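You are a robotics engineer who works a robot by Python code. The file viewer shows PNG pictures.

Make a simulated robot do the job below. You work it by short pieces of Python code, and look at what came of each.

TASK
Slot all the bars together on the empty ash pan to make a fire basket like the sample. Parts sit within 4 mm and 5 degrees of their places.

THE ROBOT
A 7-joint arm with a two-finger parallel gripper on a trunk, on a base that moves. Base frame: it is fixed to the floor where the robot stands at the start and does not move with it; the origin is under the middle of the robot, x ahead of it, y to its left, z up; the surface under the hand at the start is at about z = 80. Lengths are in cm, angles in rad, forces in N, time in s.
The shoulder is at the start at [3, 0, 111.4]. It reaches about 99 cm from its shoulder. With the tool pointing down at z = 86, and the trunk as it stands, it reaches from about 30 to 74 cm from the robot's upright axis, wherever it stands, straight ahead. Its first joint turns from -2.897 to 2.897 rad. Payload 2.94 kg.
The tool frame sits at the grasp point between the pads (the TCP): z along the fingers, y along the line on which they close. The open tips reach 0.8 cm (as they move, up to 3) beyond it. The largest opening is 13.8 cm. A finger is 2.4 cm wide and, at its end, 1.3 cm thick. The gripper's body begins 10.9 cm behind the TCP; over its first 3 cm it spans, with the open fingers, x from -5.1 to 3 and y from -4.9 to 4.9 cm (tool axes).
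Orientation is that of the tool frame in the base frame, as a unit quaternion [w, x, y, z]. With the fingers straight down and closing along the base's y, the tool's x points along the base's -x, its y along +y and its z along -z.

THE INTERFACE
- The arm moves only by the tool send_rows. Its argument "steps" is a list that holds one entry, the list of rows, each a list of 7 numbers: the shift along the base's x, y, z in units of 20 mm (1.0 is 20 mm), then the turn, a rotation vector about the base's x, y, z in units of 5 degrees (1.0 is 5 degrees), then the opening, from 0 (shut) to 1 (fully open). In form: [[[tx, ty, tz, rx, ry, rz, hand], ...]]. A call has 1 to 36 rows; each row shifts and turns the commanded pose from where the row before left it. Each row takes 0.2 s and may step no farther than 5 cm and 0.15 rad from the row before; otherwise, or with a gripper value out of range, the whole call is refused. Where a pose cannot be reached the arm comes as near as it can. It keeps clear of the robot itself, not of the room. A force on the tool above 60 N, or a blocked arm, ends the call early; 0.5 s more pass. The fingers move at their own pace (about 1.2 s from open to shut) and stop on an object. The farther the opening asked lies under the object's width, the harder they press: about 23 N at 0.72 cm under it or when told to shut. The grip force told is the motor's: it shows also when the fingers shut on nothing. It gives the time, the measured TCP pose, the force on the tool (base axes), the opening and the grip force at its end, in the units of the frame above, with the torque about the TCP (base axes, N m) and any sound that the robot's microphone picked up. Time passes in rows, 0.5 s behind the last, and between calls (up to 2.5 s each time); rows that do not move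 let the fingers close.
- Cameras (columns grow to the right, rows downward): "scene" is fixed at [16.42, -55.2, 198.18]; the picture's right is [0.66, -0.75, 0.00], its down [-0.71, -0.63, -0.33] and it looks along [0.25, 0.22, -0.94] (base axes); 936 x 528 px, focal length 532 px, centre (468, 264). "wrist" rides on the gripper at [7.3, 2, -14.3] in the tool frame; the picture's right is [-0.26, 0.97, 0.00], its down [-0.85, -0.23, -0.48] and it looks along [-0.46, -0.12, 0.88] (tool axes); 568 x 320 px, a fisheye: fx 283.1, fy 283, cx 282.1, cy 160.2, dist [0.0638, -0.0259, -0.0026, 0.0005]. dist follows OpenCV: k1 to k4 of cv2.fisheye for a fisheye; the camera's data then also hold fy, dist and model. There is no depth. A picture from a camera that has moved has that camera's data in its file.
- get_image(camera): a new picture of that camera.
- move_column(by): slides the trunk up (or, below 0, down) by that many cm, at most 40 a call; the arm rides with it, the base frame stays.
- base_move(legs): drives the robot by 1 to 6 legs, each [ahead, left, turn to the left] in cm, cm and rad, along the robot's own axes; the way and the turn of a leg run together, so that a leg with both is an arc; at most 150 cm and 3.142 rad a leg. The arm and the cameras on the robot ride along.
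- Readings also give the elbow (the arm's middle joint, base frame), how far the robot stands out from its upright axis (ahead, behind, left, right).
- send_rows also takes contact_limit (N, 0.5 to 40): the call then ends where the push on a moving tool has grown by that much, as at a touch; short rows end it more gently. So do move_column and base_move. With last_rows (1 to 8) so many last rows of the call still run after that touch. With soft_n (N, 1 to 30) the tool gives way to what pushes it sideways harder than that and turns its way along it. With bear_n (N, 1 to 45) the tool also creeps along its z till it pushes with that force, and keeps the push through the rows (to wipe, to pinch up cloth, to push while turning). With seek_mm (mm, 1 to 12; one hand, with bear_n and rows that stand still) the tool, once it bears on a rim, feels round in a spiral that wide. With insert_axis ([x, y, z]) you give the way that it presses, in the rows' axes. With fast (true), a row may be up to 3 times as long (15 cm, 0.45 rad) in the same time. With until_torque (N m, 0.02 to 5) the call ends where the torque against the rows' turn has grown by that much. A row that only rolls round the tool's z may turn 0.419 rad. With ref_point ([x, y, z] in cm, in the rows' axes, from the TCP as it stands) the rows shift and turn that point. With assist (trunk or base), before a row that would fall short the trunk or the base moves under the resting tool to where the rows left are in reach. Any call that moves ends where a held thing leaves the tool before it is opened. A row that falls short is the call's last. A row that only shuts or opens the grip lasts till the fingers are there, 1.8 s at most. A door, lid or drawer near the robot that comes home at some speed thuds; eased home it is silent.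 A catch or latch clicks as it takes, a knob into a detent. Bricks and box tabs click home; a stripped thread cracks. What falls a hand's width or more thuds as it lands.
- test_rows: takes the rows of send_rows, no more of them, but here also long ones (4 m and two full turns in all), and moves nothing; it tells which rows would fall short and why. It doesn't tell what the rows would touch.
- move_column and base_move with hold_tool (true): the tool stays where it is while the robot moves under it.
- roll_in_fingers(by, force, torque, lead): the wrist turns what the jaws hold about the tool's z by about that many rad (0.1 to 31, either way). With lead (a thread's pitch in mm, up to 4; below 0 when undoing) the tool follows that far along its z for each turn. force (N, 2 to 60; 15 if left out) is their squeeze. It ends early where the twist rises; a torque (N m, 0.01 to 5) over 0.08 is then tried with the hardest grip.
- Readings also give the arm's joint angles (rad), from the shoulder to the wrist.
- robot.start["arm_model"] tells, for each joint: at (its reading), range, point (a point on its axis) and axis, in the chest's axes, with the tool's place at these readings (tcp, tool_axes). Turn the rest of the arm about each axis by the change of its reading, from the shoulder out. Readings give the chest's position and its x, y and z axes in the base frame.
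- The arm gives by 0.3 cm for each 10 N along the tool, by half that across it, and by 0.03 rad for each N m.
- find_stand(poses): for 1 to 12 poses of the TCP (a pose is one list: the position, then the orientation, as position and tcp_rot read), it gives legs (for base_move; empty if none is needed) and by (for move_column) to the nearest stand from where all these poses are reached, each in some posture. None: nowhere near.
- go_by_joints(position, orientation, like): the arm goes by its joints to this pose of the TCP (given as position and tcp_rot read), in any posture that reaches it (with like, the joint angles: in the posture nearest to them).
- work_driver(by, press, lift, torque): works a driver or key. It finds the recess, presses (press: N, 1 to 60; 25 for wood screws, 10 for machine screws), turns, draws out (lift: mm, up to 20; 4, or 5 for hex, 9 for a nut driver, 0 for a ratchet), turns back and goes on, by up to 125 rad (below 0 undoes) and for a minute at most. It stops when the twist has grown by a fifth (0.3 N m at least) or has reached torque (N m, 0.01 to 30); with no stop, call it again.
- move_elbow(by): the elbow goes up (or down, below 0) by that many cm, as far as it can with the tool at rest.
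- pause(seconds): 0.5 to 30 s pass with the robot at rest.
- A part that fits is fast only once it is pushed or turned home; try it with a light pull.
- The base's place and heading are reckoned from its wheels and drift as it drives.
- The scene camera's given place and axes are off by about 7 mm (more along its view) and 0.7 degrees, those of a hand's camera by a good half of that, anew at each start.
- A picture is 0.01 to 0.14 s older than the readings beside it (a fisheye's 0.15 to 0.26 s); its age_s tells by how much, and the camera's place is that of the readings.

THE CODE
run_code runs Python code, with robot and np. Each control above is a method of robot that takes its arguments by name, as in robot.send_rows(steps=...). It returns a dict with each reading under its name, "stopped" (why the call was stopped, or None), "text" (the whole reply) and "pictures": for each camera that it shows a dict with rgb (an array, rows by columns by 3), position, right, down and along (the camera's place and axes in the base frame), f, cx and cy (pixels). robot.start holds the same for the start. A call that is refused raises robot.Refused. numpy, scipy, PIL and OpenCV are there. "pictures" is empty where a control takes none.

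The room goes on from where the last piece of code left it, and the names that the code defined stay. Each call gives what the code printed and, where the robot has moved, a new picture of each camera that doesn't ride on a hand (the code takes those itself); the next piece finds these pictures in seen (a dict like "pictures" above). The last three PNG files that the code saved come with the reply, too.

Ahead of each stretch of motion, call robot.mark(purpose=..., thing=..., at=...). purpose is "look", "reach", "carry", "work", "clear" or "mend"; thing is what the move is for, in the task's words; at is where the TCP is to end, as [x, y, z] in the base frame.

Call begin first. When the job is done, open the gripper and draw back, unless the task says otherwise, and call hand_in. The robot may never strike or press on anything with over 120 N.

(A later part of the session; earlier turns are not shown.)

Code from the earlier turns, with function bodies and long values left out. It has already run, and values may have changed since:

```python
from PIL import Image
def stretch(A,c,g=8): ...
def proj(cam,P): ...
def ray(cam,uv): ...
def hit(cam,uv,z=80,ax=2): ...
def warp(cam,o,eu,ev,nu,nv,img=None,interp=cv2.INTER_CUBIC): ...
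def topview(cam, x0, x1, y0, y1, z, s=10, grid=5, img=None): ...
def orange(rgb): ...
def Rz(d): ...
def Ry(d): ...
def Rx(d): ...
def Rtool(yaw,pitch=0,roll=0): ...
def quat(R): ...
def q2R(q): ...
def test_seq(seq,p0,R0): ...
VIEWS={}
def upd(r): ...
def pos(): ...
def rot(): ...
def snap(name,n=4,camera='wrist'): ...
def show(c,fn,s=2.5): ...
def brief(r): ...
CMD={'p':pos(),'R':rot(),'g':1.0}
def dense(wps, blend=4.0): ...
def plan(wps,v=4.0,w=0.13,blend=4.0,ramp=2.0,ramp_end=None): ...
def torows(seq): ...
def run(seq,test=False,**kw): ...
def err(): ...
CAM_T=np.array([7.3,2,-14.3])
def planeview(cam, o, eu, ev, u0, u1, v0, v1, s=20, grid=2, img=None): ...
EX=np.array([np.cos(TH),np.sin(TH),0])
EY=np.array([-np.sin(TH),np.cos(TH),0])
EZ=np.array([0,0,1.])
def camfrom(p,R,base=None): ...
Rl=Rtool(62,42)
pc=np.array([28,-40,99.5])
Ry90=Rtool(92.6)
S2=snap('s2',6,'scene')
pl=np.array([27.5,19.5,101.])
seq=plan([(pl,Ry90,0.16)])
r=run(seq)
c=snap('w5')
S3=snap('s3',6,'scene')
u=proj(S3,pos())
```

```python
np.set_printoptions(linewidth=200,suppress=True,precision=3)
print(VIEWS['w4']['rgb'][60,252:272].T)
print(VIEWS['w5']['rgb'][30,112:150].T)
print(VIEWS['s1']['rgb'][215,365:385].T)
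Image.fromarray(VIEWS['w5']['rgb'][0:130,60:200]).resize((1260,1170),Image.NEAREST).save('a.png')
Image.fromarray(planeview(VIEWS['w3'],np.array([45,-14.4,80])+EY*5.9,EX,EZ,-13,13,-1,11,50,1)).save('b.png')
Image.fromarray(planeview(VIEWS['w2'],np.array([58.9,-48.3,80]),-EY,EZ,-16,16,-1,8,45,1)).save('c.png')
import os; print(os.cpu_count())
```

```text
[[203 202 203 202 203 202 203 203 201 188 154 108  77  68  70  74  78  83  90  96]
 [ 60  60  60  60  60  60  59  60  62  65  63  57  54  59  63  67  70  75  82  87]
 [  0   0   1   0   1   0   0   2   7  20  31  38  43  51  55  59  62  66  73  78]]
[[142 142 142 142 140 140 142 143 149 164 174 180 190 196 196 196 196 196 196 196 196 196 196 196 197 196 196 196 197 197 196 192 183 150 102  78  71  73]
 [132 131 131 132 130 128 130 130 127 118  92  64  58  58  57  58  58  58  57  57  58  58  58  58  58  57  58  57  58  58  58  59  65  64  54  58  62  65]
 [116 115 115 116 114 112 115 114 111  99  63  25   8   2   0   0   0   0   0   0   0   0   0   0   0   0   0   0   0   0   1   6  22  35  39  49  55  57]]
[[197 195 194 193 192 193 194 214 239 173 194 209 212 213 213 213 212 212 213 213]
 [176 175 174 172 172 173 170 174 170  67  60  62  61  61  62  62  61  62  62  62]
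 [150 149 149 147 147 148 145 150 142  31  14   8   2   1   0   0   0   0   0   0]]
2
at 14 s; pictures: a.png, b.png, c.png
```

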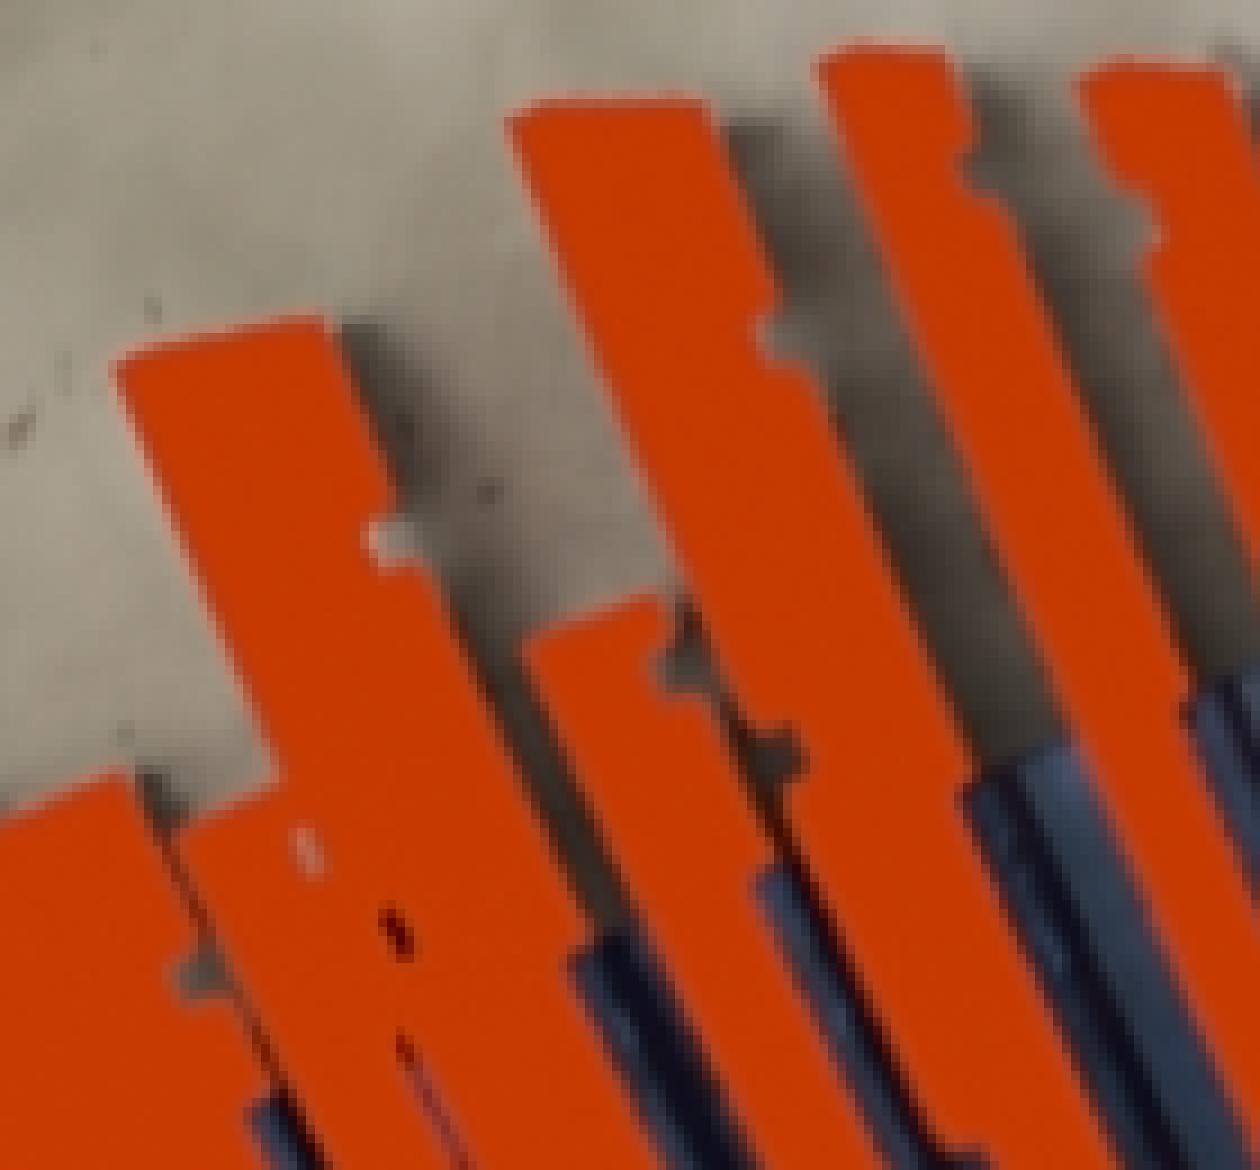

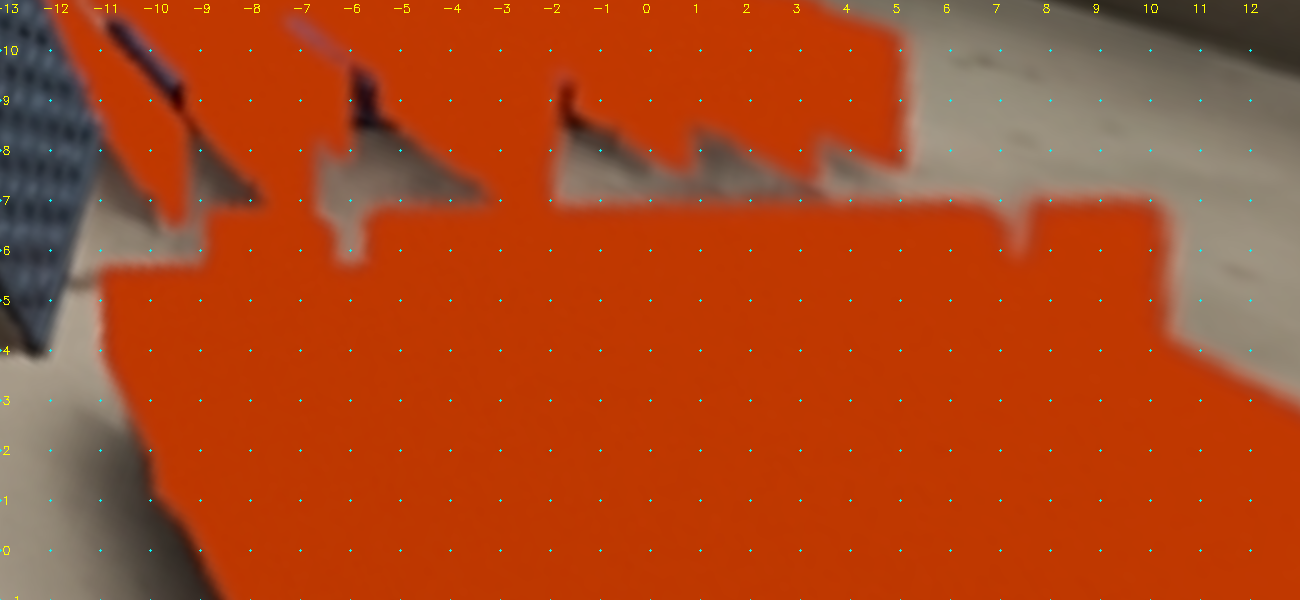

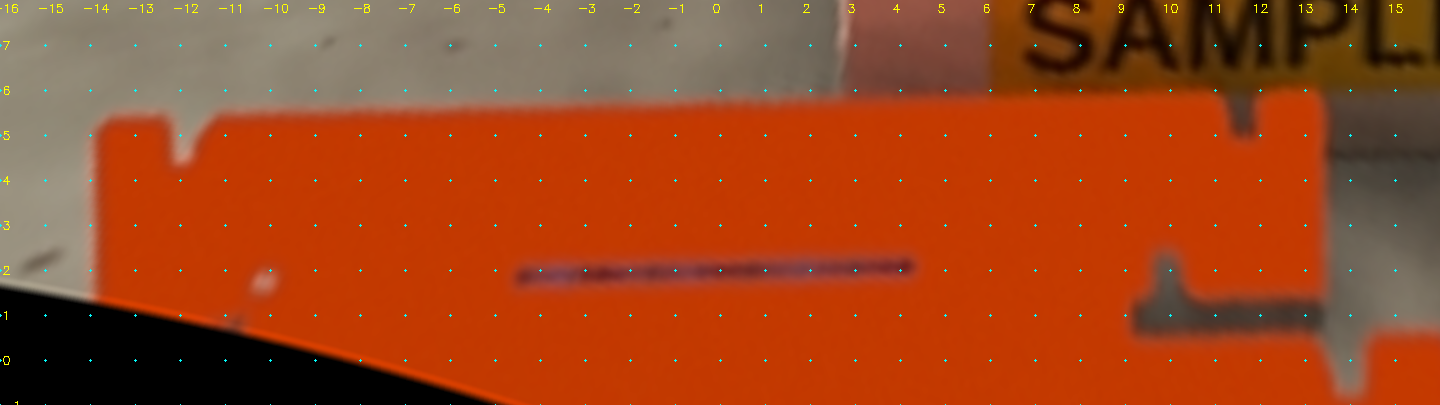

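```python
src=r'''
import numpy as np, cv2
from scipy.ndimage import map_coordinates, gaussian_filter
from scipy.spatial.transform import Rotation as Rot
PAR={}; SIG={}; P0={}
def addp(n,v,s):
    if n not in PAR: PAR[n]=float(v); P0[n]=float(v); SIG[n]=float(s)
for n,v,s in [('t',0.5,.2),('H',4.4,.5),('Hs',3.0,.8),('Hg',2.6,.8),('w',0.62,.15),('d',1.1,.3),('ds',1.1,.4),('dg',1.1,.4),('cw',0.25,.15),('cd',0.4,.2),('pitch',2.25,.3),
  ('g',3.75,.5),('gg',6.1,.6),('Ls',17.2,1),('Lg',27.6,1),
  ('px',45.4,1),('py',-14.4,1),('pyaw',2.7,1),('pz',80,1),('ph',10.35,.5),('phy',10.35,.5),('pz0',1.4,.5),('pz1',3.6,.6),('rz',6.9,.6),('rL',19,1),('ff',8.6,.6),('fr',1.2,.3),
  ('sx',78,1.5),('sy',-61.3,1),('syaw',2.7,1),('sz',85.8,1),('s1z',4.7,.5),('sgz',1.1,.4),
  ('Lx',26.9,1),('Ly',19.9,1),('Lyaw',2.7,1),('Lz',81,1),('Rx',31.3,1),('Ry',-50,1),('Ryaw',2.7,1),('Rz',81,1),('rp',3.5,.1)]: addp(n,v,s)
for k in range(8): addp('s%d'%k,5.7+0.875*k,.4)
for k,L in zip(range(1,8),[18.4,20.2,22,23.7,25.5,27.3,30.2]): addp('L%d'%k,L,1)
for n in 'xyz':
    addp('wc_t'+n,0,.4); addp('wc_r'+n,0,.5); addp('sc_t'+n,0,1.0); addp('sc_r'+n,0,.8)
addp('wf',0,0.002); addp('sf',0,0.002); addp('wb',0,.3); addp('sb',0,.3)
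KIND={'R1':5,'R2':'g','R3':1,'R4':'g','R5':5,'R6':4,'R7':6,'R8':'s','R9':6,
      'L1':1,'L2':3,'L3':4,'L4':'g','L5':7,'L6':'s','L7':7,'L8':'s','L9':2,'L10':3,'L11':2}
for b in KIND:
    addp(b+'_u',0,.4); addp(b+'_w',0,.05); addp(b+'_lean',0,1.5); addp(b+'_yaw',0,.15)
def profile(p,k):
    w,cw,cd=p['w']/2,p['cw'],p['cd']; d=p['d']
    if k=='g': L,H,bot,top,d=p['Lg'],p['Hg'],[-p['s7'],p['s7']],[],p['dg']
    elif k=='s': L,H,bot,top,d=p['Ls'],p['Hs'],[-p['s2'],p['s2']],[],p['ds']
    elif k==0: L,H,bot,top=p['rL'],p['rz']-p['pz0']-.2,[],[-p['s1'],p['s1']]
    else:
        L,H=p['L%d'%k],p['H']; s=p['s%d'%(k-1)]; bot=[-s,s]
        if k==7: top=[-p['gg'],0,p['gg']]
        elif k==2: top=[-p['s3'],-p['g'],0,p['g'],p['s3']]
        else: s=p['s%d'%(k+1)]; top=[-s,s]
    q=[(-L/2,0)]
    for s in bot: q+=[(s-w-cw,0),(s-w,cd),(s-w,d),(s+w,d),(s+w,cd),(s+w+cw,0)]
    q+=[(L/2,0),(L/2,H)]
    for s in top[::-1]: q+=[(s+w+cw,H),(s+w,H-cd),(s+w,H-d),(s-w,H-d),(s-w,H-cd),(s-w-cw,H)]
    q+=[(-L/2,H)]
    return np.array(q)
def axes(deg):
    a=np.radians(deg); return np.array([np.cos(a),np.sin(a),0]),np.array([-np.sin(a),np.cos(a),0])
EZ=np.array([0,0,1.])
def prism(o,eu,ez,ew,poly,t):
    b=o+poly[:,:1]*eu+poly[:,1:]*ez
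    return np.vstack([b-ew*t/2,b+ew*t/2])
def slotpose(p,slot,pre='p'):
    # slot=(kind,index) -> bottom-centre point, length axis, thickness axis
    k,i=slot; ex,ey=axes(p[pre+'yaw']); C=np.array([p[pre+'x'],p[pre+'y'],p[pre+'z']])
    z1=p['s1z']
    if k=='g': return C+ey*i*p['gg']+EZ*(z1+6*p['pitch']+p['H']+p['sgz']-p['Hg']),ex,ey
    if k=='s': return C+ex*i*p['g']+EZ*(z1+p['pitch']+p['H']-p['d']-p['ds']),ey,ex
    z=z1+(k-1)*p['pitch']
    if k%2: return C+ex*i*p['s%d'%k]+EZ*z,ey,ex
    return C+ey*i*p['s%d'%k]+EZ*z,ex,ey
def rackpose(p,b):
    r=b[0]; i=int(b[1:])-1; ex,ey=axes(p[r+'yaw'])
    o=np.array([p[r+'x'],p[r+'y'],p[r+'z']])+ex*(i*p['rp']+p[b+'_w'])+ey*p[b+'_u']
    ex,ey=axes(p[r+'yaw']+p[b+'_yaw']); l=np.radians(p[b+'_lean'])
    return o,ey,EZ*np.cos(l)+ex*np.sin(l),ex*np.cos(l)-EZ*np.sin(l)
SLOTS=[(k,i) for k in range(1,8) for i in(-1,1)]+[(k,i) for k in 'sg' for i in(-1,0,1)]
CIRC=np.stack([np.cos(np.arange(12)*np.pi/6),np.sin(np.arange(12)*np.pi/6)],1)
PLACED={}
def build(p):
    O={}; prof={k:profile(p,k) for k in list(range(8))+['s','g']}
    for b,k in KIND.items():
        o,eu,ez,ew=rackpose(p,b); O[b]=prism(o,eu,ez,ew,prof[k],p['t'])
    for pre in 'ps':
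        ex,ey=axes(p[pre+'yaw']); C=np.array([p[pre+'x'],p[pre+'y'],p[pre+'z']]); h=p['ph']
        O[pre+'_tray']=prism(C,ex,EZ,ey,np.array([(-h,p['pz0']),(h,p['pz0']),(h,p['pz1']),(-h,p['pz1'])]),2*p['phy'])
        for i in(-1,1):
            O[pre+'_rail%d'%i]=prism(C+ey*i*p['s0']+EZ*(p['pz0']+.2),ex,EZ,ey,prof[0],p['t'])
            for j in(-1,1): O[pre+'_foot%d%d'%(i,j)]=prism(C+(ex*i+ey*j)*p['ff']+EZ*p['pz0']/2,ex,ey,EZ,CIRC*p['fr'],p['pz0'])
    for s in SLOTS:
        o,eu,ew=slotpose(p,s,'s'); O['s_%s_%d'%s]=prism(o,eu,EZ,ew,prof[s[0]],p['t'])
    for s,b in PLACED.items():
        o,eu,ew=slotpose(p,s,'p'); n='p_%s_%d'%s
        o=o+eu*p[n+'u']+ew*p[n+'w']+EZ*p[n+'z']; a=np.radians(p[n+'tilt'])
        O[n]=prism(o,eu*np.cos(a)+EZ*np.sin(a),EZ*np.cos(a)-eu*np.sin(a),ew,prof[s[0]],p['t'])
    for n,(vn,k) in HELD.items():
        v=FV[vn]; tp,R=toolpose(p,vn); a=np.radians(p[n+'tilt'])
        eu=R[:,0]*np.cos(a)-R[:,2]*np.sin(a); ez=-R[:,2]*np.cos(a)-R[:,0]*np.sin(a)
        O[n]=prism(tp+R[:,0]*p[n+'u']+R[:,1]*p[n+'w']+R[:,2]*p[n+'z'],eu,ez,R[:,1],prof[k],p['t'])
    return O
HELD={}
FV={}
def rv(p,n): return Rot.from_rotvec([p[n+'x'],p[n+'y'],p[n+'z']],degrees=True).as_matrix()
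def tv(p,n): return np.array([p[n+'x'],p[n+'y'],p[n+'z']])
def toolpose(p,name):
    v=FV[name]; return v['tcp']+tv(p,name+'_t'),rv(p,name+'_r')@v['R']
MOUNT={}
def camof(p,name):
    v=FV[name]; c={k:v[k] for k in('f','cx','cy','fy','dist','model') if k in v}
    if v.get('model')=='fisheye':
        tp,R=toolpose(p,name)
        c['position']=tp+R@(MOUNT['t']+tv(p,'wc_t')); A=R@rv(p,'wc_r')@MOUNT['A']
        c['f']=v['f']*(1+p['wf']); c['fy']=v['fy']*(1+p['wf'])
    else:
        c['position']=v['position']+tv(p,'sc_t'); A=rv(p,'sc_r')@np.stack([v['right'],v['down'],v['along']],1); c['f']=v['f']*(1+p['sf'])
    c['right'],c['down'],c['along']=A.T
    c['cx']=v['cx']+PIX; c['cy']=v['cy']+PIX; c['rgb']=v['rgb']
    return c
PIX=0.0
def matte(rgb):
    r=rgb.astype(np.float32); m=r[...,0]-1.35*r[...,1]+0.30*r[...,2]
    core=(r[...,2]<6)&(r[...,0]>150)&(r[...,1]>45)&(r[...,1]<75)
    fg=np.median(m[core]) if core.sum()>20 else 120
    return m/fg
def addview(name,c,gone=(),ignore=None,st=0.03,sr=0.08,wt=1.0,held=None):
    v=dict(c); v['m']=matte(c['rgb']); v['gone']=set(gone); v['ign']=ignore; v['wt']=wt; v['placed']=set('p_%s_%d'%s for s in PLACED); v['held']=held; FV[name]=v
    if v.get('model')=='fisheye':
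        for n in 'xyz': addp(name+'_t'+n,0,st); addp(name+'_r'+n,0,sr)
def present(name,O):
    v=FV[name]; out=[]
    for n in O:
        if n in v['gone']: continue
        if n in HELD and n!=v['held']: continue
        if n.startswith('p_') and not n.startswith(('p_tray','p_rail','p_foot')) and n not in v['placed']: continue
        out.append(n)
    return out
def edges(V):
    n=len(V)//2; i=np.arange(n); j=(i+1)%n
    return np.r_[np.c_[i,j],np.c_[i+n,j+n],np.c_[i,i+n]]
def loop(V,step=1.5):
    out=[]
    for a,b in zip(V,np.roll(V,-1,0)):
        k=max(1,int(np.linalg.norm(b-a)/step)); out.append(a+(b-a)*(np.arange(k)/k)[:,None])
    return np.vstack(out)
SS=4
def visible(c,V):
    d=V-c['position']; z=d@c['along']/np.linalg.norm(d,axis=1); return z.max()>0.35 and z.min()>-0.3
def render(c,O,names):
    h,w=c['rgb'].shape[:2]; M=np.zeros((h*SS,w*SS),np.uint8)
    for nm in names:
        V=O[nm]; n=len(V)//2
        if not visible(c,V): continue
        faces=[V[:n],V[n:]]+[V[[i,(i+1)%n,(i+1)%n+n,i+n]] for i in range(n)]
        L=[loop(f) if c.get('model') else f for f in faces]; uv=proj(c,np.vstack(L)); k=0
        uv=np.clip(np.round(((uv+.5)*SS-.5)*16),-1e6,1e6).astype(np.int32)
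        for l in L:
            cv2.fillPoly(M,[uv[k:k+len(l)]],255,cv2.LINE_8,4); k+=len(l)
    return M
def samples(p,name,O,rng=3.0,step=2.0):
    v=FV[name]; c=camof(p,name); names=present(name,O); M=render(c,O,names); h,w=c['rgb'].shape[:2]
    off={}; k=0
    for n in O: off[n]=k; k+=len(O[n])
    IA=[];IB=[];T=[];OB=[]
    for n in names:
        V=O[n]
        if not visible(c,V): continue
        E=edges(V); uv=proj(c,V); ln=np.linalg.norm(uv[E[:,0]]-uv[E[:,1]],axis=1)
        for (a,b),l in zip(E,ln):
            if l<1.0: continue
            m=int(min(300,max(1,round(l/step)))); IA+=[off[n]+a]*m; IB+=[off[n]+b]*m; T+=list((np.arange(m)+.5)/m); OB+=[n]*m
    IA=np.array(IA);IB=np.array(IB);T=np.array(T);OB=np.array(OB); A=np.vstack(list(O.values()))
    X=A[IA]+(A[IB]-A[IA])*T[:,None]; uv=proj(c,X); tg=proj(c,X+(A[IB]-A[IA])*1e-3)-uv; tg/=np.linalg.norm(tg,axis=1,keepdims=True)+1e-12
    nr=np.c_[-tg[:,1],tg[:,0]]
    ok=(uv[:,0]>4)&(uv[:,0]<w-5)&(uv[:,1]>4)&(uv[:,1]<h-5)
    IA,IB,T,OB,uv,nr=[x[ok] for x in(IA,IB,T,OB,uv,nr)]
    def at(q):
        q=np.round((q+.5)*SS-.5).astype(int); return M[q[:,1],q[:,0]]>0
    a=at(uv+nr*.5); b=at(uv-nr*.5); ok=a^b; nr=np.where(a[:,None],-nr,nr)
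    ok&=~at(uv+nr*1.0)&~at(uv+nr*1.6)&~at(uv+nr*2.2)&at(uv-nr*1.2)
    if v['ign'] is not None: ok&=v['ign'][np.round(uv[:,1]).astype(int),np.round(uv[:,0]).astype(int)]==0
    IA,IB,T,OB,uv,nr=[x[ok] for x in(IA,IB,T,OB,uv,nr)]
    Ms=cv2.resize(M.astype(np.float32)/255,(w,h),interpolation=cv2.INTER_AREA); Ms=gaussian_filter(Ms,1.05)
    s=np.arange(-rng,rng+.01,.25); Q=uv[:,None]+nr[:,None]*s[None,:,None]
    def cross(img):
        pr=map_coordinates(img,[Q[...,1],Q[...,0]],order=1,mode='nearest')-.5
        cr=(pr[:,:-1]>0)&(pr[:,1:]<=0); x=s[:-1]+.25*pr[:,:-1]/np.where(cr,pr[:,:-1]-pr[:,1:],1)
        x=np.where(cr,x,99); i=np.abs(x).argmin(1); ar=np.arange(len(x)); return x[ar,i],(pr[ar,i]-pr[ar,i+1])*4
    xo,go=cross(v['m']); xm,gm=cross(Ms)
    ok=(xo<50)&(np.abs(xm)<1.0)&(go>0.12)
    tgt=uv+nr*(xo-xm)[:,None]
    return dict(IA=IA[ok],IB=IB[ok],T=T[ok],OB=OB[ok],tgt=tgt[ok],nr=nr[ok],miss=(uv[~ok],OB[~ok]))
def resid(p,S,A=None,only=None):
    if A is None: A=np.vstack(list(build(p).values()))
    out={}
    for name,s in S.items():
        if only and name not in only: continue
        c=camof(p,name); X=A[s['IA']]+(A[s['IB']]-A[s['IA']])*s['T'][:,None]
        out[name]=((proj(c,X)-s['tgt'])*s['nr']).sum(1)+(p['wb'] if c.get('model') else p['sb'])
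    return out
COV={}
def fit(views,free=None,iters=3,rng=3.0,scale=0.5,sig=1.0,verbose=True,skip=()):
    for it in range(iters):
        O=build(PAR); S={n:samples(PAR,n,O,rng) for n in views}
        for s in S.values():
            ok=np.array([not o.startswith(tuple(skip)) for o in s['OB']],bool) if skip else np.ones(len(s['T']),bool)
            for k in('IA','IB','T','OB','tgt','nr'): s[k]=s[k][ok]
        A0=np.vstack(list(O.values())); r0=resid(PAR,S,A0); r=np.concatenate([r0[n] for n in views])
        vw=np.concatenate([np.full(len(r0[n]),FV[n]['wt']) for n in views])
        names=[]; cols=[]
        for n in (free or PAR):
            owner=n.rsplit('_',1)[0]
            if owner in FV and owner not in views: continue
            q=dict(PAR); e=SIG[n]*1e-3; q[n]+=e
            if owner in FV and not FV[owner]['held']: r1=dict(r0); r1.update(resid(q,S,A0,[owner]))
            else: r1=resid(q,S)
            col=(np.concatenate([r1[v] for v in views])-r)/e
            if np.abs(col).max()>0: names.append(n); cols.append(col)
        J=np.array(cols).T; sg=np.array([SIG[n] for n in names]); d0=np.array([PAR[n]-P0[n] for n in names]); dx=np.zeros(len(names))
        for k in range(6):
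            rr=r+J@dx; W=vw/(1+(rr/scale)**2)/sig**2
            Hm=J.T@(J*W[:,None])+np.diag(1/sg**2); dx=np.linalg.solve(Hm,-J.T@(W*r)-d0/sg**2)
        for n,x in zip(names,dx): PAR[n]+=x
        rr=r+J@dx
    COV.clear(); COV.update(dict(zip(names,np.sqrt(np.diag(np.linalg.inv(Hm))))))
    if verbose:
        k=0;o=[]
        for n in views:
            m=len(r0[n]); o.append('%s:%d/%d %.2f'%(n,m,len(S[n]['miss'][0]),np.median(np.abs(rr[k:k+m]))*1.48 if m else 0)); k+=m
        print(' '.join(o))
    return S
def overlay(name,box=None,s=2.5,p=None):
    p=p or PAR; O=build(p); c=camof(p,name); M=render(c,O,present(name,O)); h,w=c['rgb'].shape[:2]
    x0,y0,x1,y1=box or (0,0,w,h)
    im=cv2.resize(c['rgb'][y0:y1,x0:x1],None,fx=s,fy=s,interpolation=cv2.INTER_CUBIC)
    m=cv2.resize(M[y0*SS:y1*SS,x0*SS:x1*SS],(im.shape[1],im.shape[0]),interpolation=cv2.INTER_LINEAR)>127
    e=m&~(cv2.erode(m.astype(np.uint8),np.ones((3,3),np.uint8))>0); im[e]=(0,255,255)
    return im
def pp(names): print(' '.join('%s=%.2f(%.2f)'%(n,PAR[n],COV.get(n,-1)) for n in names))
'''
open('model.py','w').write(src); exec(src)
# mount from the nominal data, averaged over views
ts=[];As=[]
for n in ['w0','w1','w2','w3','w4','w5']:
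    v=VIEWS[n]; ts.append(v['R'].T@(v['position']-v['tcp'])); As.append(v['R'].T@np.stack([v['right'],v['down'],v['along']],1))
    print(n,ts[-1],Rot.from_matrix(As[-1]).as_rotvec(degrees=True))
MOUNT['t']=np.mean(ts,0); MOUNT['A']=Rot.from_matrix(As).mean().as_matrix()
def polymask(polys,s=2.5,dil=4):
    m=np.zeros((320,568),np.uint8)
    for q in polys: cv2.fillPoly(m,[np.round(np.array(q)/s).astype(np.int32)],1)
    return cv2.dilate(m,np.ones((2*dil+1,2*dil+1),np.uint8))
BODY=[(315,800),(318,792),(620,768),(950,720),(970,745),(1245,665),(1290,680),(1380,800)]
M_OPEN=polymask([BODY,[(405,393),(448,470),(400,560),(388,580),(325,698),(345,800),(250,800),(160,650),(170,615),(230,590),(265,500),(320,468),(365,410)],
  [(988,245),(1040,237),(1085,275),(1150,272),(1170,330),(1230,370),(1300,368),(1328,400),(1300,550),(1235,670),(1095,710),(1100,660),(1165,525),(995,350)]])
M_NARROW=polymask([BODY,[(590,315),(640,300),(668,385),(635,570),(610,610),(585,630),(538,790),(380,790),(380,750),(470,520),(475,485),(530,460),(527,380),(580,355)],
  [(728,272),(780,267),(835,305),(850,385),(895,420),(905,490),(1060,725),(910,725),(820,550),(785,535),(740,350)]])
addview('s',VIEWS['s2'] if False else VIEWS['s1'],ignore=None)
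ig=np.zeros((528,936),np.uint8); cv2.fillPoly(ig,[np.array([(440,395),(520,335),(520,295),(560,295),(620,350),(620,400),(540,440)])],1); FV['s']['ign']=ig
addview('sb',VIEWS['s3'])
ig=np.zeros((528,936),np.uint8); ig[100:185,190:262]=1; FV['sb']['ign']=ig
addview('w0',VIEWS['w0'],ignore=M_OPEN,st=0.3,sr=0.25)
for n in['w1','w2','w3']: addview(n,VIEWS[n],ignore=M_OPEN)
for n in['w4','w5']: addview(n,VIEWS[n],ignore=M_NARROW)
import time; t0=time.time()
Image.fromarray(overlay('sb',(220,60,830,440),2.5)).save('a.png')
Image.fromarray(np.vstack([overlay('w2',s=2),overlay('w3',s=2)])).save('b.png')
Image.fromarray(np.vstack([overlay('w4',s=2),overlay('w5',s=2)])).save('c.png'); print(time.time()-t0)
```

```text
w0 [  7.236   1.866 -14.254] [-19.985 -25.92  102.91 ]
w1 [  7.196   1.826 -14.284] [-19.987 -25.965 102.837]
w2 [  7.129   1.817 -14.242] [-19.981 -25.882 102.678]
w3 [  7.478   2.01  -14.297] [-20.032 -26.035 102.715]
w4 [  7.323   1.992 -14.227] [-19.772 -26.009 102.957]
w5 [  7.378   1.993 -14.196] [-19.972 -25.947 102.69 ]
2.2175114154815674
at 14 s; pictures: a.png, b.png, c.png
```

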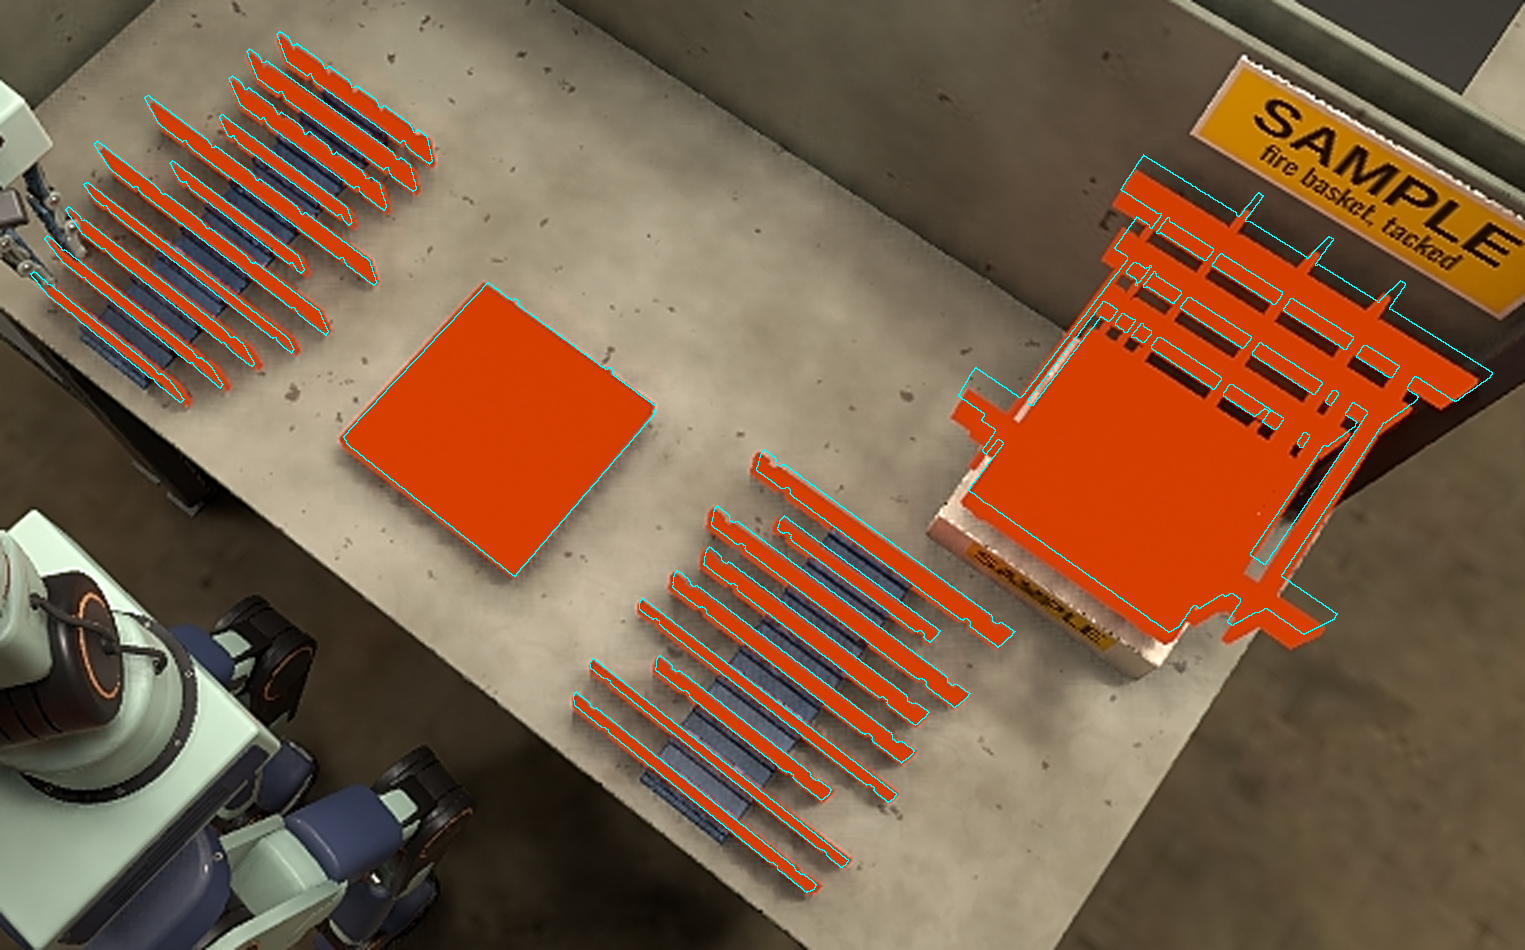

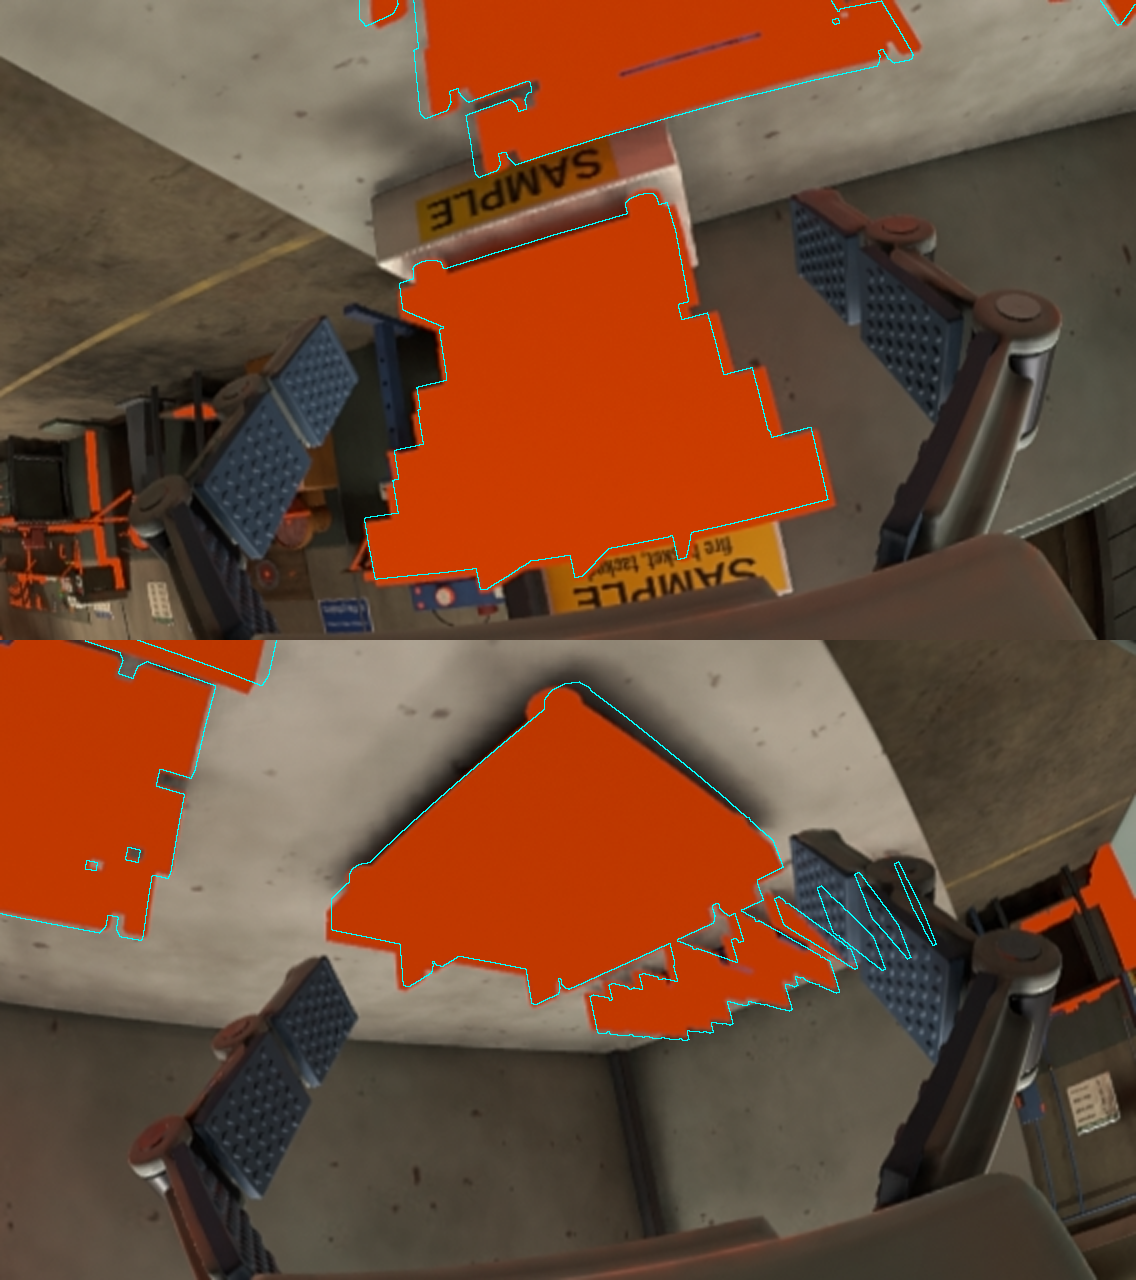

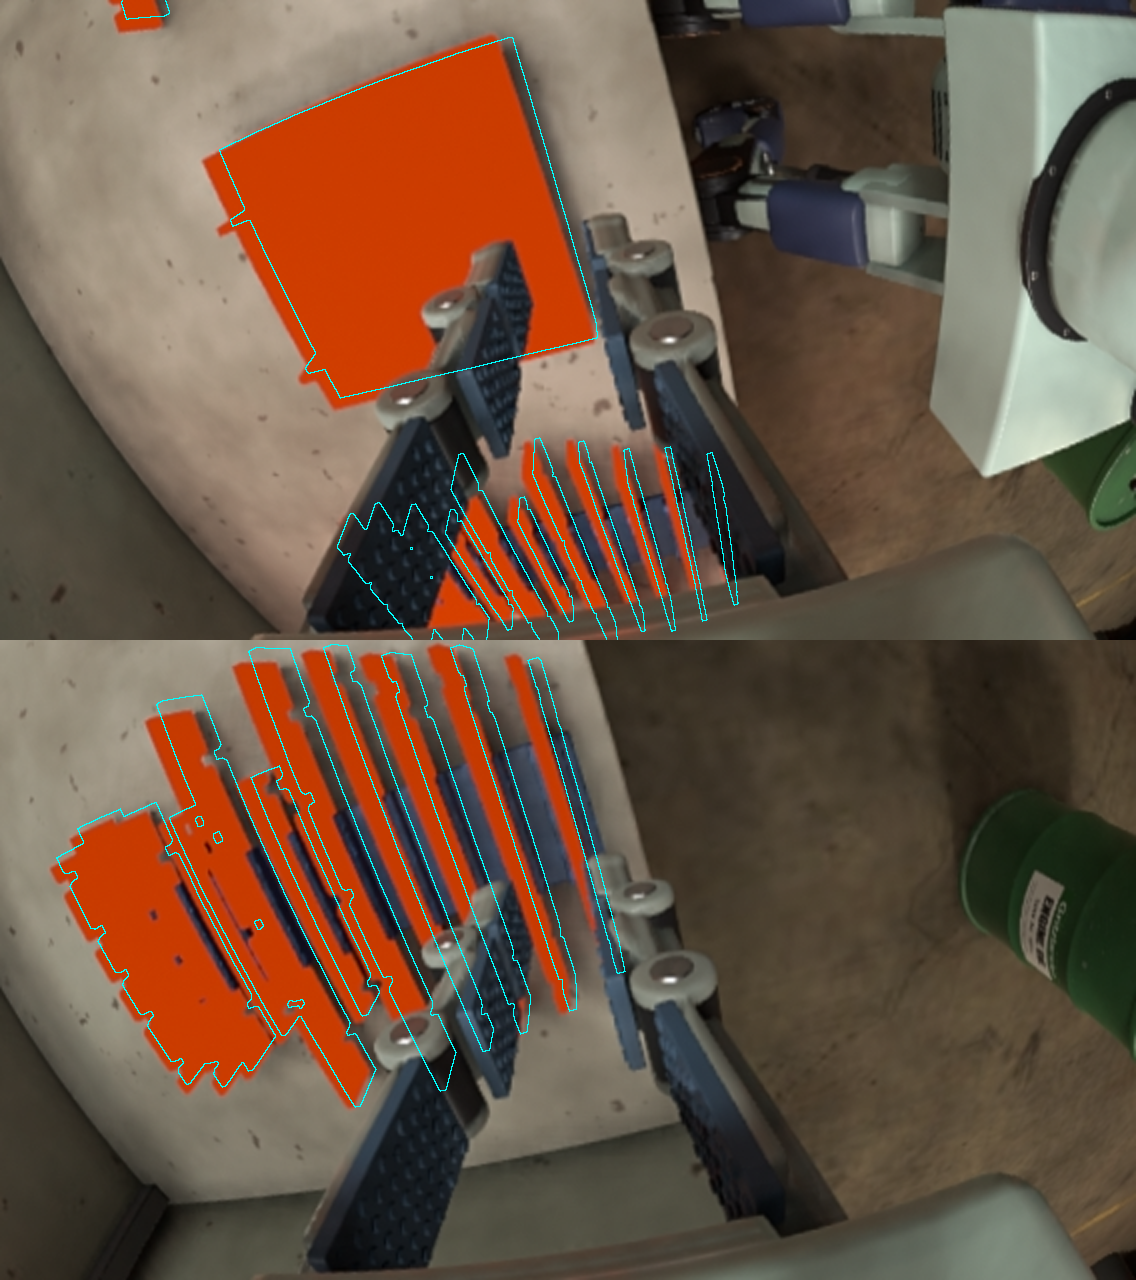

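```python
cm={'w1':(VIEWS['w1']['tcp'],VIEWS['w1']['R']),'w2':(np.array([46.43237617,-56.54012954,98.85638956]),Rtool(-2,48)),'w3':(np.array([36.80492875,-27.70044641,93.75768242]),Rtool(62,42)),'w4':(np.array([34,-17,104.]),Ry90),'w5':(np.array([27.5,19.5,101.]),Ry90)}
for n,(p,R) in cm.items():
    v=VIEWS[n]; Rc=np.stack([v['right'],v['down'],v['along']],1)@MOUNT['A'].T; pc=v['position']-Rc@MOUNT['t']
    print(n,'read-cmd',v['tcp']-p,Rot.from_matrix(v['R']@R.T).as_rotvec(degrees=True),' cam-cmd',pc-p,Rot.from_matrix(Rc@R.T).as_rotvec(degrees=True))
for n in ['w0','w1','w2','w3','w4','w5']:
    v=FV[n]; Rc=Rot.from_matrix(np.stack([v['right'],v['down'],v['along']],1)@MOUNT['A'].T).as_matrix(); v['R']=Rc; v['tcp']=v['position']-Rc@MOUNT['t']
    if n!='w0':
        for a in 'xyz': SIG[n+'_t'+a]=0.08; SIG[n+'_r'+a]=0.12
for k,d in dict(px=0.8,py=0.1,Lx=0.7,Ly=0.3,Rx=0.3,Ry=0.4,sx=-0.4,sy=0.2,sc_tx=0.7,sc_ty=0.2).items(): PAR[k]+=d
PAR['sx']=77.3; PAR['sc_ry']=0.1
t0=time.time()
V=['sb','w0','w1','w2','w3','w4','w5']
rig=[n for n in PAR if n.startswith(('wc_','sc_')) or n in('px','py','pz','pyaw','sx','sy','sz','syaw','Lx','Ly','Lz','Lyaw','Rx','Ry','Rz','Ryaw','rp')]
fit(V,rig,iters=3,rng=4,scale=2); pp(rig); print(time.time()-t0)
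```

```text
w1 read-cmd [0. 0. 0.] [0. 0. 0.]  cam-cmd [ 0.099 -0.091  0.036] [ 0.023 -0.024 -0.036]
w2 read-cmd [ 0.128 -0.16  -0.016] [0.329 0.093 0.139]  cam-cmd [ 0.241 -0.239  0.095] [0.251 0.117 0.254]
w3 read-cmd [ 0.235 -0.07  -0.198] [-0.012  0.302  0.07 ]  cam-cmd [ 0.076 -0.168 -0.26 ] [0.04  0.199 0.1  ]
w4 read-cmd [ 0.09 -0.1  -0.24] [-0.083  0.079 -0.169]  cam-cmd [ 0.062 -0.165 -0.272] [-0.18  -0.012 -0.347]
w5 read-cmd [ 0.17 -0.12 -0.21] [-0.245  0.075 -0.331]  cam-cmd [ 0.087 -0.206 -0.262] [-0.238  0.066 -0.224]
sb:3095/116 0.65 w0:1335/76 1.11 w1:1236/46 1.15 w2:652/113 1.23 w3:582/164 1.09 w4:660/10 0.85 w5:1311/85 0.86
px=45.81(0.01) py=-14.09(0.01) pyaw=3.96(0.05) pz=80.43(0.02) sx=77.42(0.02) sy=-60.71(0.02) syaw=4.05(0.05) sz=86.17(0.02) Lx=27.59(0.01) Ly=19.98(0.02) Lyaw=4.02(0.03) Lz=80.66(0.02) Rx=32.24(0.01) Ry=-49.86(0.01) Ryaw=3.98(0.03) Rz=81.09(0.02) rp=3.47(0.00) wc_tx=-0.54(0.02) wc_rx=-0.14(0.02) sc_tx=1.28(0.13) sc_rx=0.16(0.05) wc_ty=0.05(0.02) wc_ry=0.00(0.02) sc_ty=-0.15(0.10) sc_ry=0.10(0.07) wc_tz=0.60(0.02) wc_rz=0.16(0.01) sc_tz=-0.05(0.07) sc_rz=0.51(0.02)
7.257077693939209
at 14 s; pictures: none, as the robot has not moved
```

```python
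t0=time.time()
dims=['t','H','Hs','Hg','w','d','ds','dg','cw','cd','pitch','g','gg','Ls','Lg','ph','phy','pz0','pz1','rz','rL','ff','fr','s1z','sgz']+['s%d'%k for k in range(8)]+['L%d'%k for k in range(1,8)]+['wb','sb','wf','sf']
fit(V,None,iters=2,rng=4,scale=1.5)
fit(V,None,iters=3,rng=2.5,scale=0.4); pp(rig); pp(dims); print(time.time()-t0)
for b in KIND: pp([b+'_u',b+'_w',b+'_lean',b+'_yaw'])
for n in V[1:]: pp([n+'_'+a+b for a in 'tr' for b in 'xyz'])
Image.fromarray(overlay('sb',(220,60,830,440),2.5)).save('a.png')
Image.fromarray(np.vstack([overlay('w2',s=2),overlay('w3',s=2)])).save('b.png')
Image.fromarray(np.vstack([overlay('w1',s=2),overlay('w5',s=2)])).save('c.png')
```

```text
sb:3185/66 0.24 w0:1335/76 0.25 w1:1254/36 0.28 w2:667/71 0.26 w3:700/49 0.19 w4:681/8 0.24 w5:1346/70 0.30
sb:3184/70 0.17 w0:1326/83 0.18 w1:1221/61 0.17 w2:661/66 0.23 w3:701/32 0.17 w4:682/8 0.22 w5:1225/139 0.15
px=46.03(0.10) py=-13.90(0.08) pyaw=3.96(0.11) pz=80.13(0.12) sx=77.86(0.14) sy=-60.96(0.15) syaw=3.95(0.11) sz=86.23(0.12) Lx=27.67(0.12) Ly=20.13(0.16) Lyaw=3.92(0.12) Lz=80.49(0.12) Rx=32.45(0.08) Ry=-50.04(0.16) Ryaw=3.98(0.12) Rz=80.63(0.12) rp=3.51(0.01) wc_tx=-0.69(0.08) wc_rx=-0.07(0.07) sc_tx=0.12(0.20) sc_rx=0.10(0.06) wc_ty=0.00(0.08) wc_ry=0.19(0.08) sc_ty=-0.18(0.16) sc_ry=-0.51(0.09) wc_tz=0.25(0.11) wc_rz=0.23(0.10) sc_tz=0.43(0.29) sc_rz=0.49(0.10)
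t=0.61(0.02) H=4.47(0.02) Hs=3.04(0.06) Hg=3.04(0.05) w=0.74(0.03) d=1.12(0.02) ds=1.10(0.11) dg=1.08(0.12) cw=0.24(0.03) cd=0.33(0.05) pitch=2.20(0.01) g=3.61(0.05) gg=6.01(0.03) Ls=17.66(0.06) Lg=27.81(0.08) ph=10.49(0.03) phy=10.48(0.03) pz0=1.93(0.04) pz1=4.04(0.04) rz=7.08(0.05) rL=19.01(0.08) ff=8.48(0.03) fr=1.35(0.03) s1z=4.91(0.06) sgz=0.83(0.03) s0=5.82(0.02) s1=6.74(0.03) s2=7.64(0.03) s3=8.52(0.03) s4=9.43(0.03) s5=10.34(0.03) s6=11.22(0.03) s7=12.13(0.03) L1=18.83(0.07) L2=20.59(0.07) L3=22.45(0.06) L4=24.20(0.07) L5=26.02(0.06) L6=27.81(0.07) L7=29.64(0.07) wb=0.14(0.07) sb=0.08(0.05) wf=0.00(0.00) sf=-0.00(0.00)
21.59196400642395
R1_u=0.01(0.14) R1_w=0.02(0.03) R1_lean=-0.65(0.30) R1_yaw=-0.02(0.08)
R2_u=-0.00(0.14) R2_w=0.00(0.03) R2_lean=-0.67(0.51) R2_yaw=-0.03(0.08)
R3_u=0.01(0.13) R3_w=0.02(0.03) R3_lean=-0.17(0.38) R3_yaw=0.01(0.10)
R4_u=-0.00(0.13) R4_w=-0.00(0.02) R4_lean=-0.42(0.67) R4_yaw=-0.03(0.08)
R5_u=-0.00(0.13) R5_w=-0.01(0.02) R5_lean=-0.50(0.40) R5_yaw=0.00(0.08)
R6_u=0.01(0.13) R6_w=-0.01(0.03) R6_lean=-0.47(0.57) R6_yaw=-0.02(0.12)
R7_u=-0.01(0.13) R7_w=-0.01(0.03) R7_lean=-0.85(0.47) R7_yaw=0.02(0.09)
R8_u=-0.01(0.14) R8_w=-0.01(0.04) R8_lean=-0.82(0.94) R8_yaw=-0.02(0.14)
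R9_u=-0.02(0.13) R9_w=0.00(0.03) R9_lean=-1.00(0.45) R9_yaw=0.12(0.09)
L1_u=0.00(0.13) L1_w=-0.02(0.03) L1_lean=-0.32(0.33) L1_yaw=0.03(0.11)
L2_u=-0.01(0.13) L2_w=-0.01(0.03) L2_lean=-0.40(0.31) L2_yaw=0.02(0.09)
L3_u=-0.02(0.13) L3_w=-0.00(0.03) L3_lean=-0.47(0.33) L3_yaw=-0.00(0.10)
L4_u=-0.02(0.13) L4_w=0.01(0.03) L4_lean=-0.49(0.56) L4_yaw=-0.01(0.09)
L5_u=0.00(0.12) L5_w=0.01(0.02) L5_lean=-0.29(0.33) L5_yaw=-0.03(0.08)
L6_u=0.00(0.12) L6_w=0.00(0.03) L6_lean=-0.24(0.83) L6_yaw=-0.02(0.11)
L7_u=0.01(0.12) L7_w=0.00(0.02) L7_lean=-0.77(0.41) L7_yaw=0.01(0.08)
L8_u=0.01(0.12) L8_w=0.00(0.04) L8_lean=-0.31(0.98) L8_yaw=-0.01(0.13)
L9_u=0.00(0.12) L9_w=0.01(0.03) L9_lean=-0.58(0.69) L9_yaw=0.03(0.12)
L10_u=0.03(0.13) L10_w=0.00(0.04) L10_lean=-0.52(0.69) L10_yaw=0.02(0.12)
L11_u=0.01(0.12) L11_w=-0.00(0.04) L11_lean=-1.20(0.67) L11_yaw=-0.02(0.12)
w0_tx=-0.07(0.08) w0_ty=0.08(0.08) w0_tz=-0.05(0.07) w0_rx=-0.03(0.09) w0_ry=-0.19(0.11) w0_rz=0.09(0.07)
w1_tx=0.01(0.07) w1_ty=0.02(0.06) w1_tz=-0.04(0.06) w1_rx=0.07(0.09) w1_ry=-0.03(0.09) w1_rz=0.03(0.07)
w2_tx=0.01(0.07) w2_ty=-0.06(0.06) w2_tz=-0.12(0.06) w2_rx=0.10(0.08) w2_ry=0.12(0.10) w2_rz=-0.05(0.08)
w3_tx=-0.03(0.05) w3_ty=0.03(0.06) w3_tz=0.13(0.06) w3_rx=-0.02(0.08) w3_ry=-0.15(0.08) w3_rz=0.00(0.07)
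w4_tx=-0.02(0.06) w4_ty=0.05(0.06) w4_tz=0.06(0.06) w4_rx=0.03(0.09) w4_ry=-0.02(0.10) w4_rz=0.00(0.07)
w5_tx=0.02(0.07) w5_ty=-0.05(0.07) w5_tz=-0.04(0.06) w5_rx=-0.05(0.09) w5_ry=0.04(0.09) w5_rz=-0.06(0.08)
at 14 s; pictures: a.png, b.png, c.png
```

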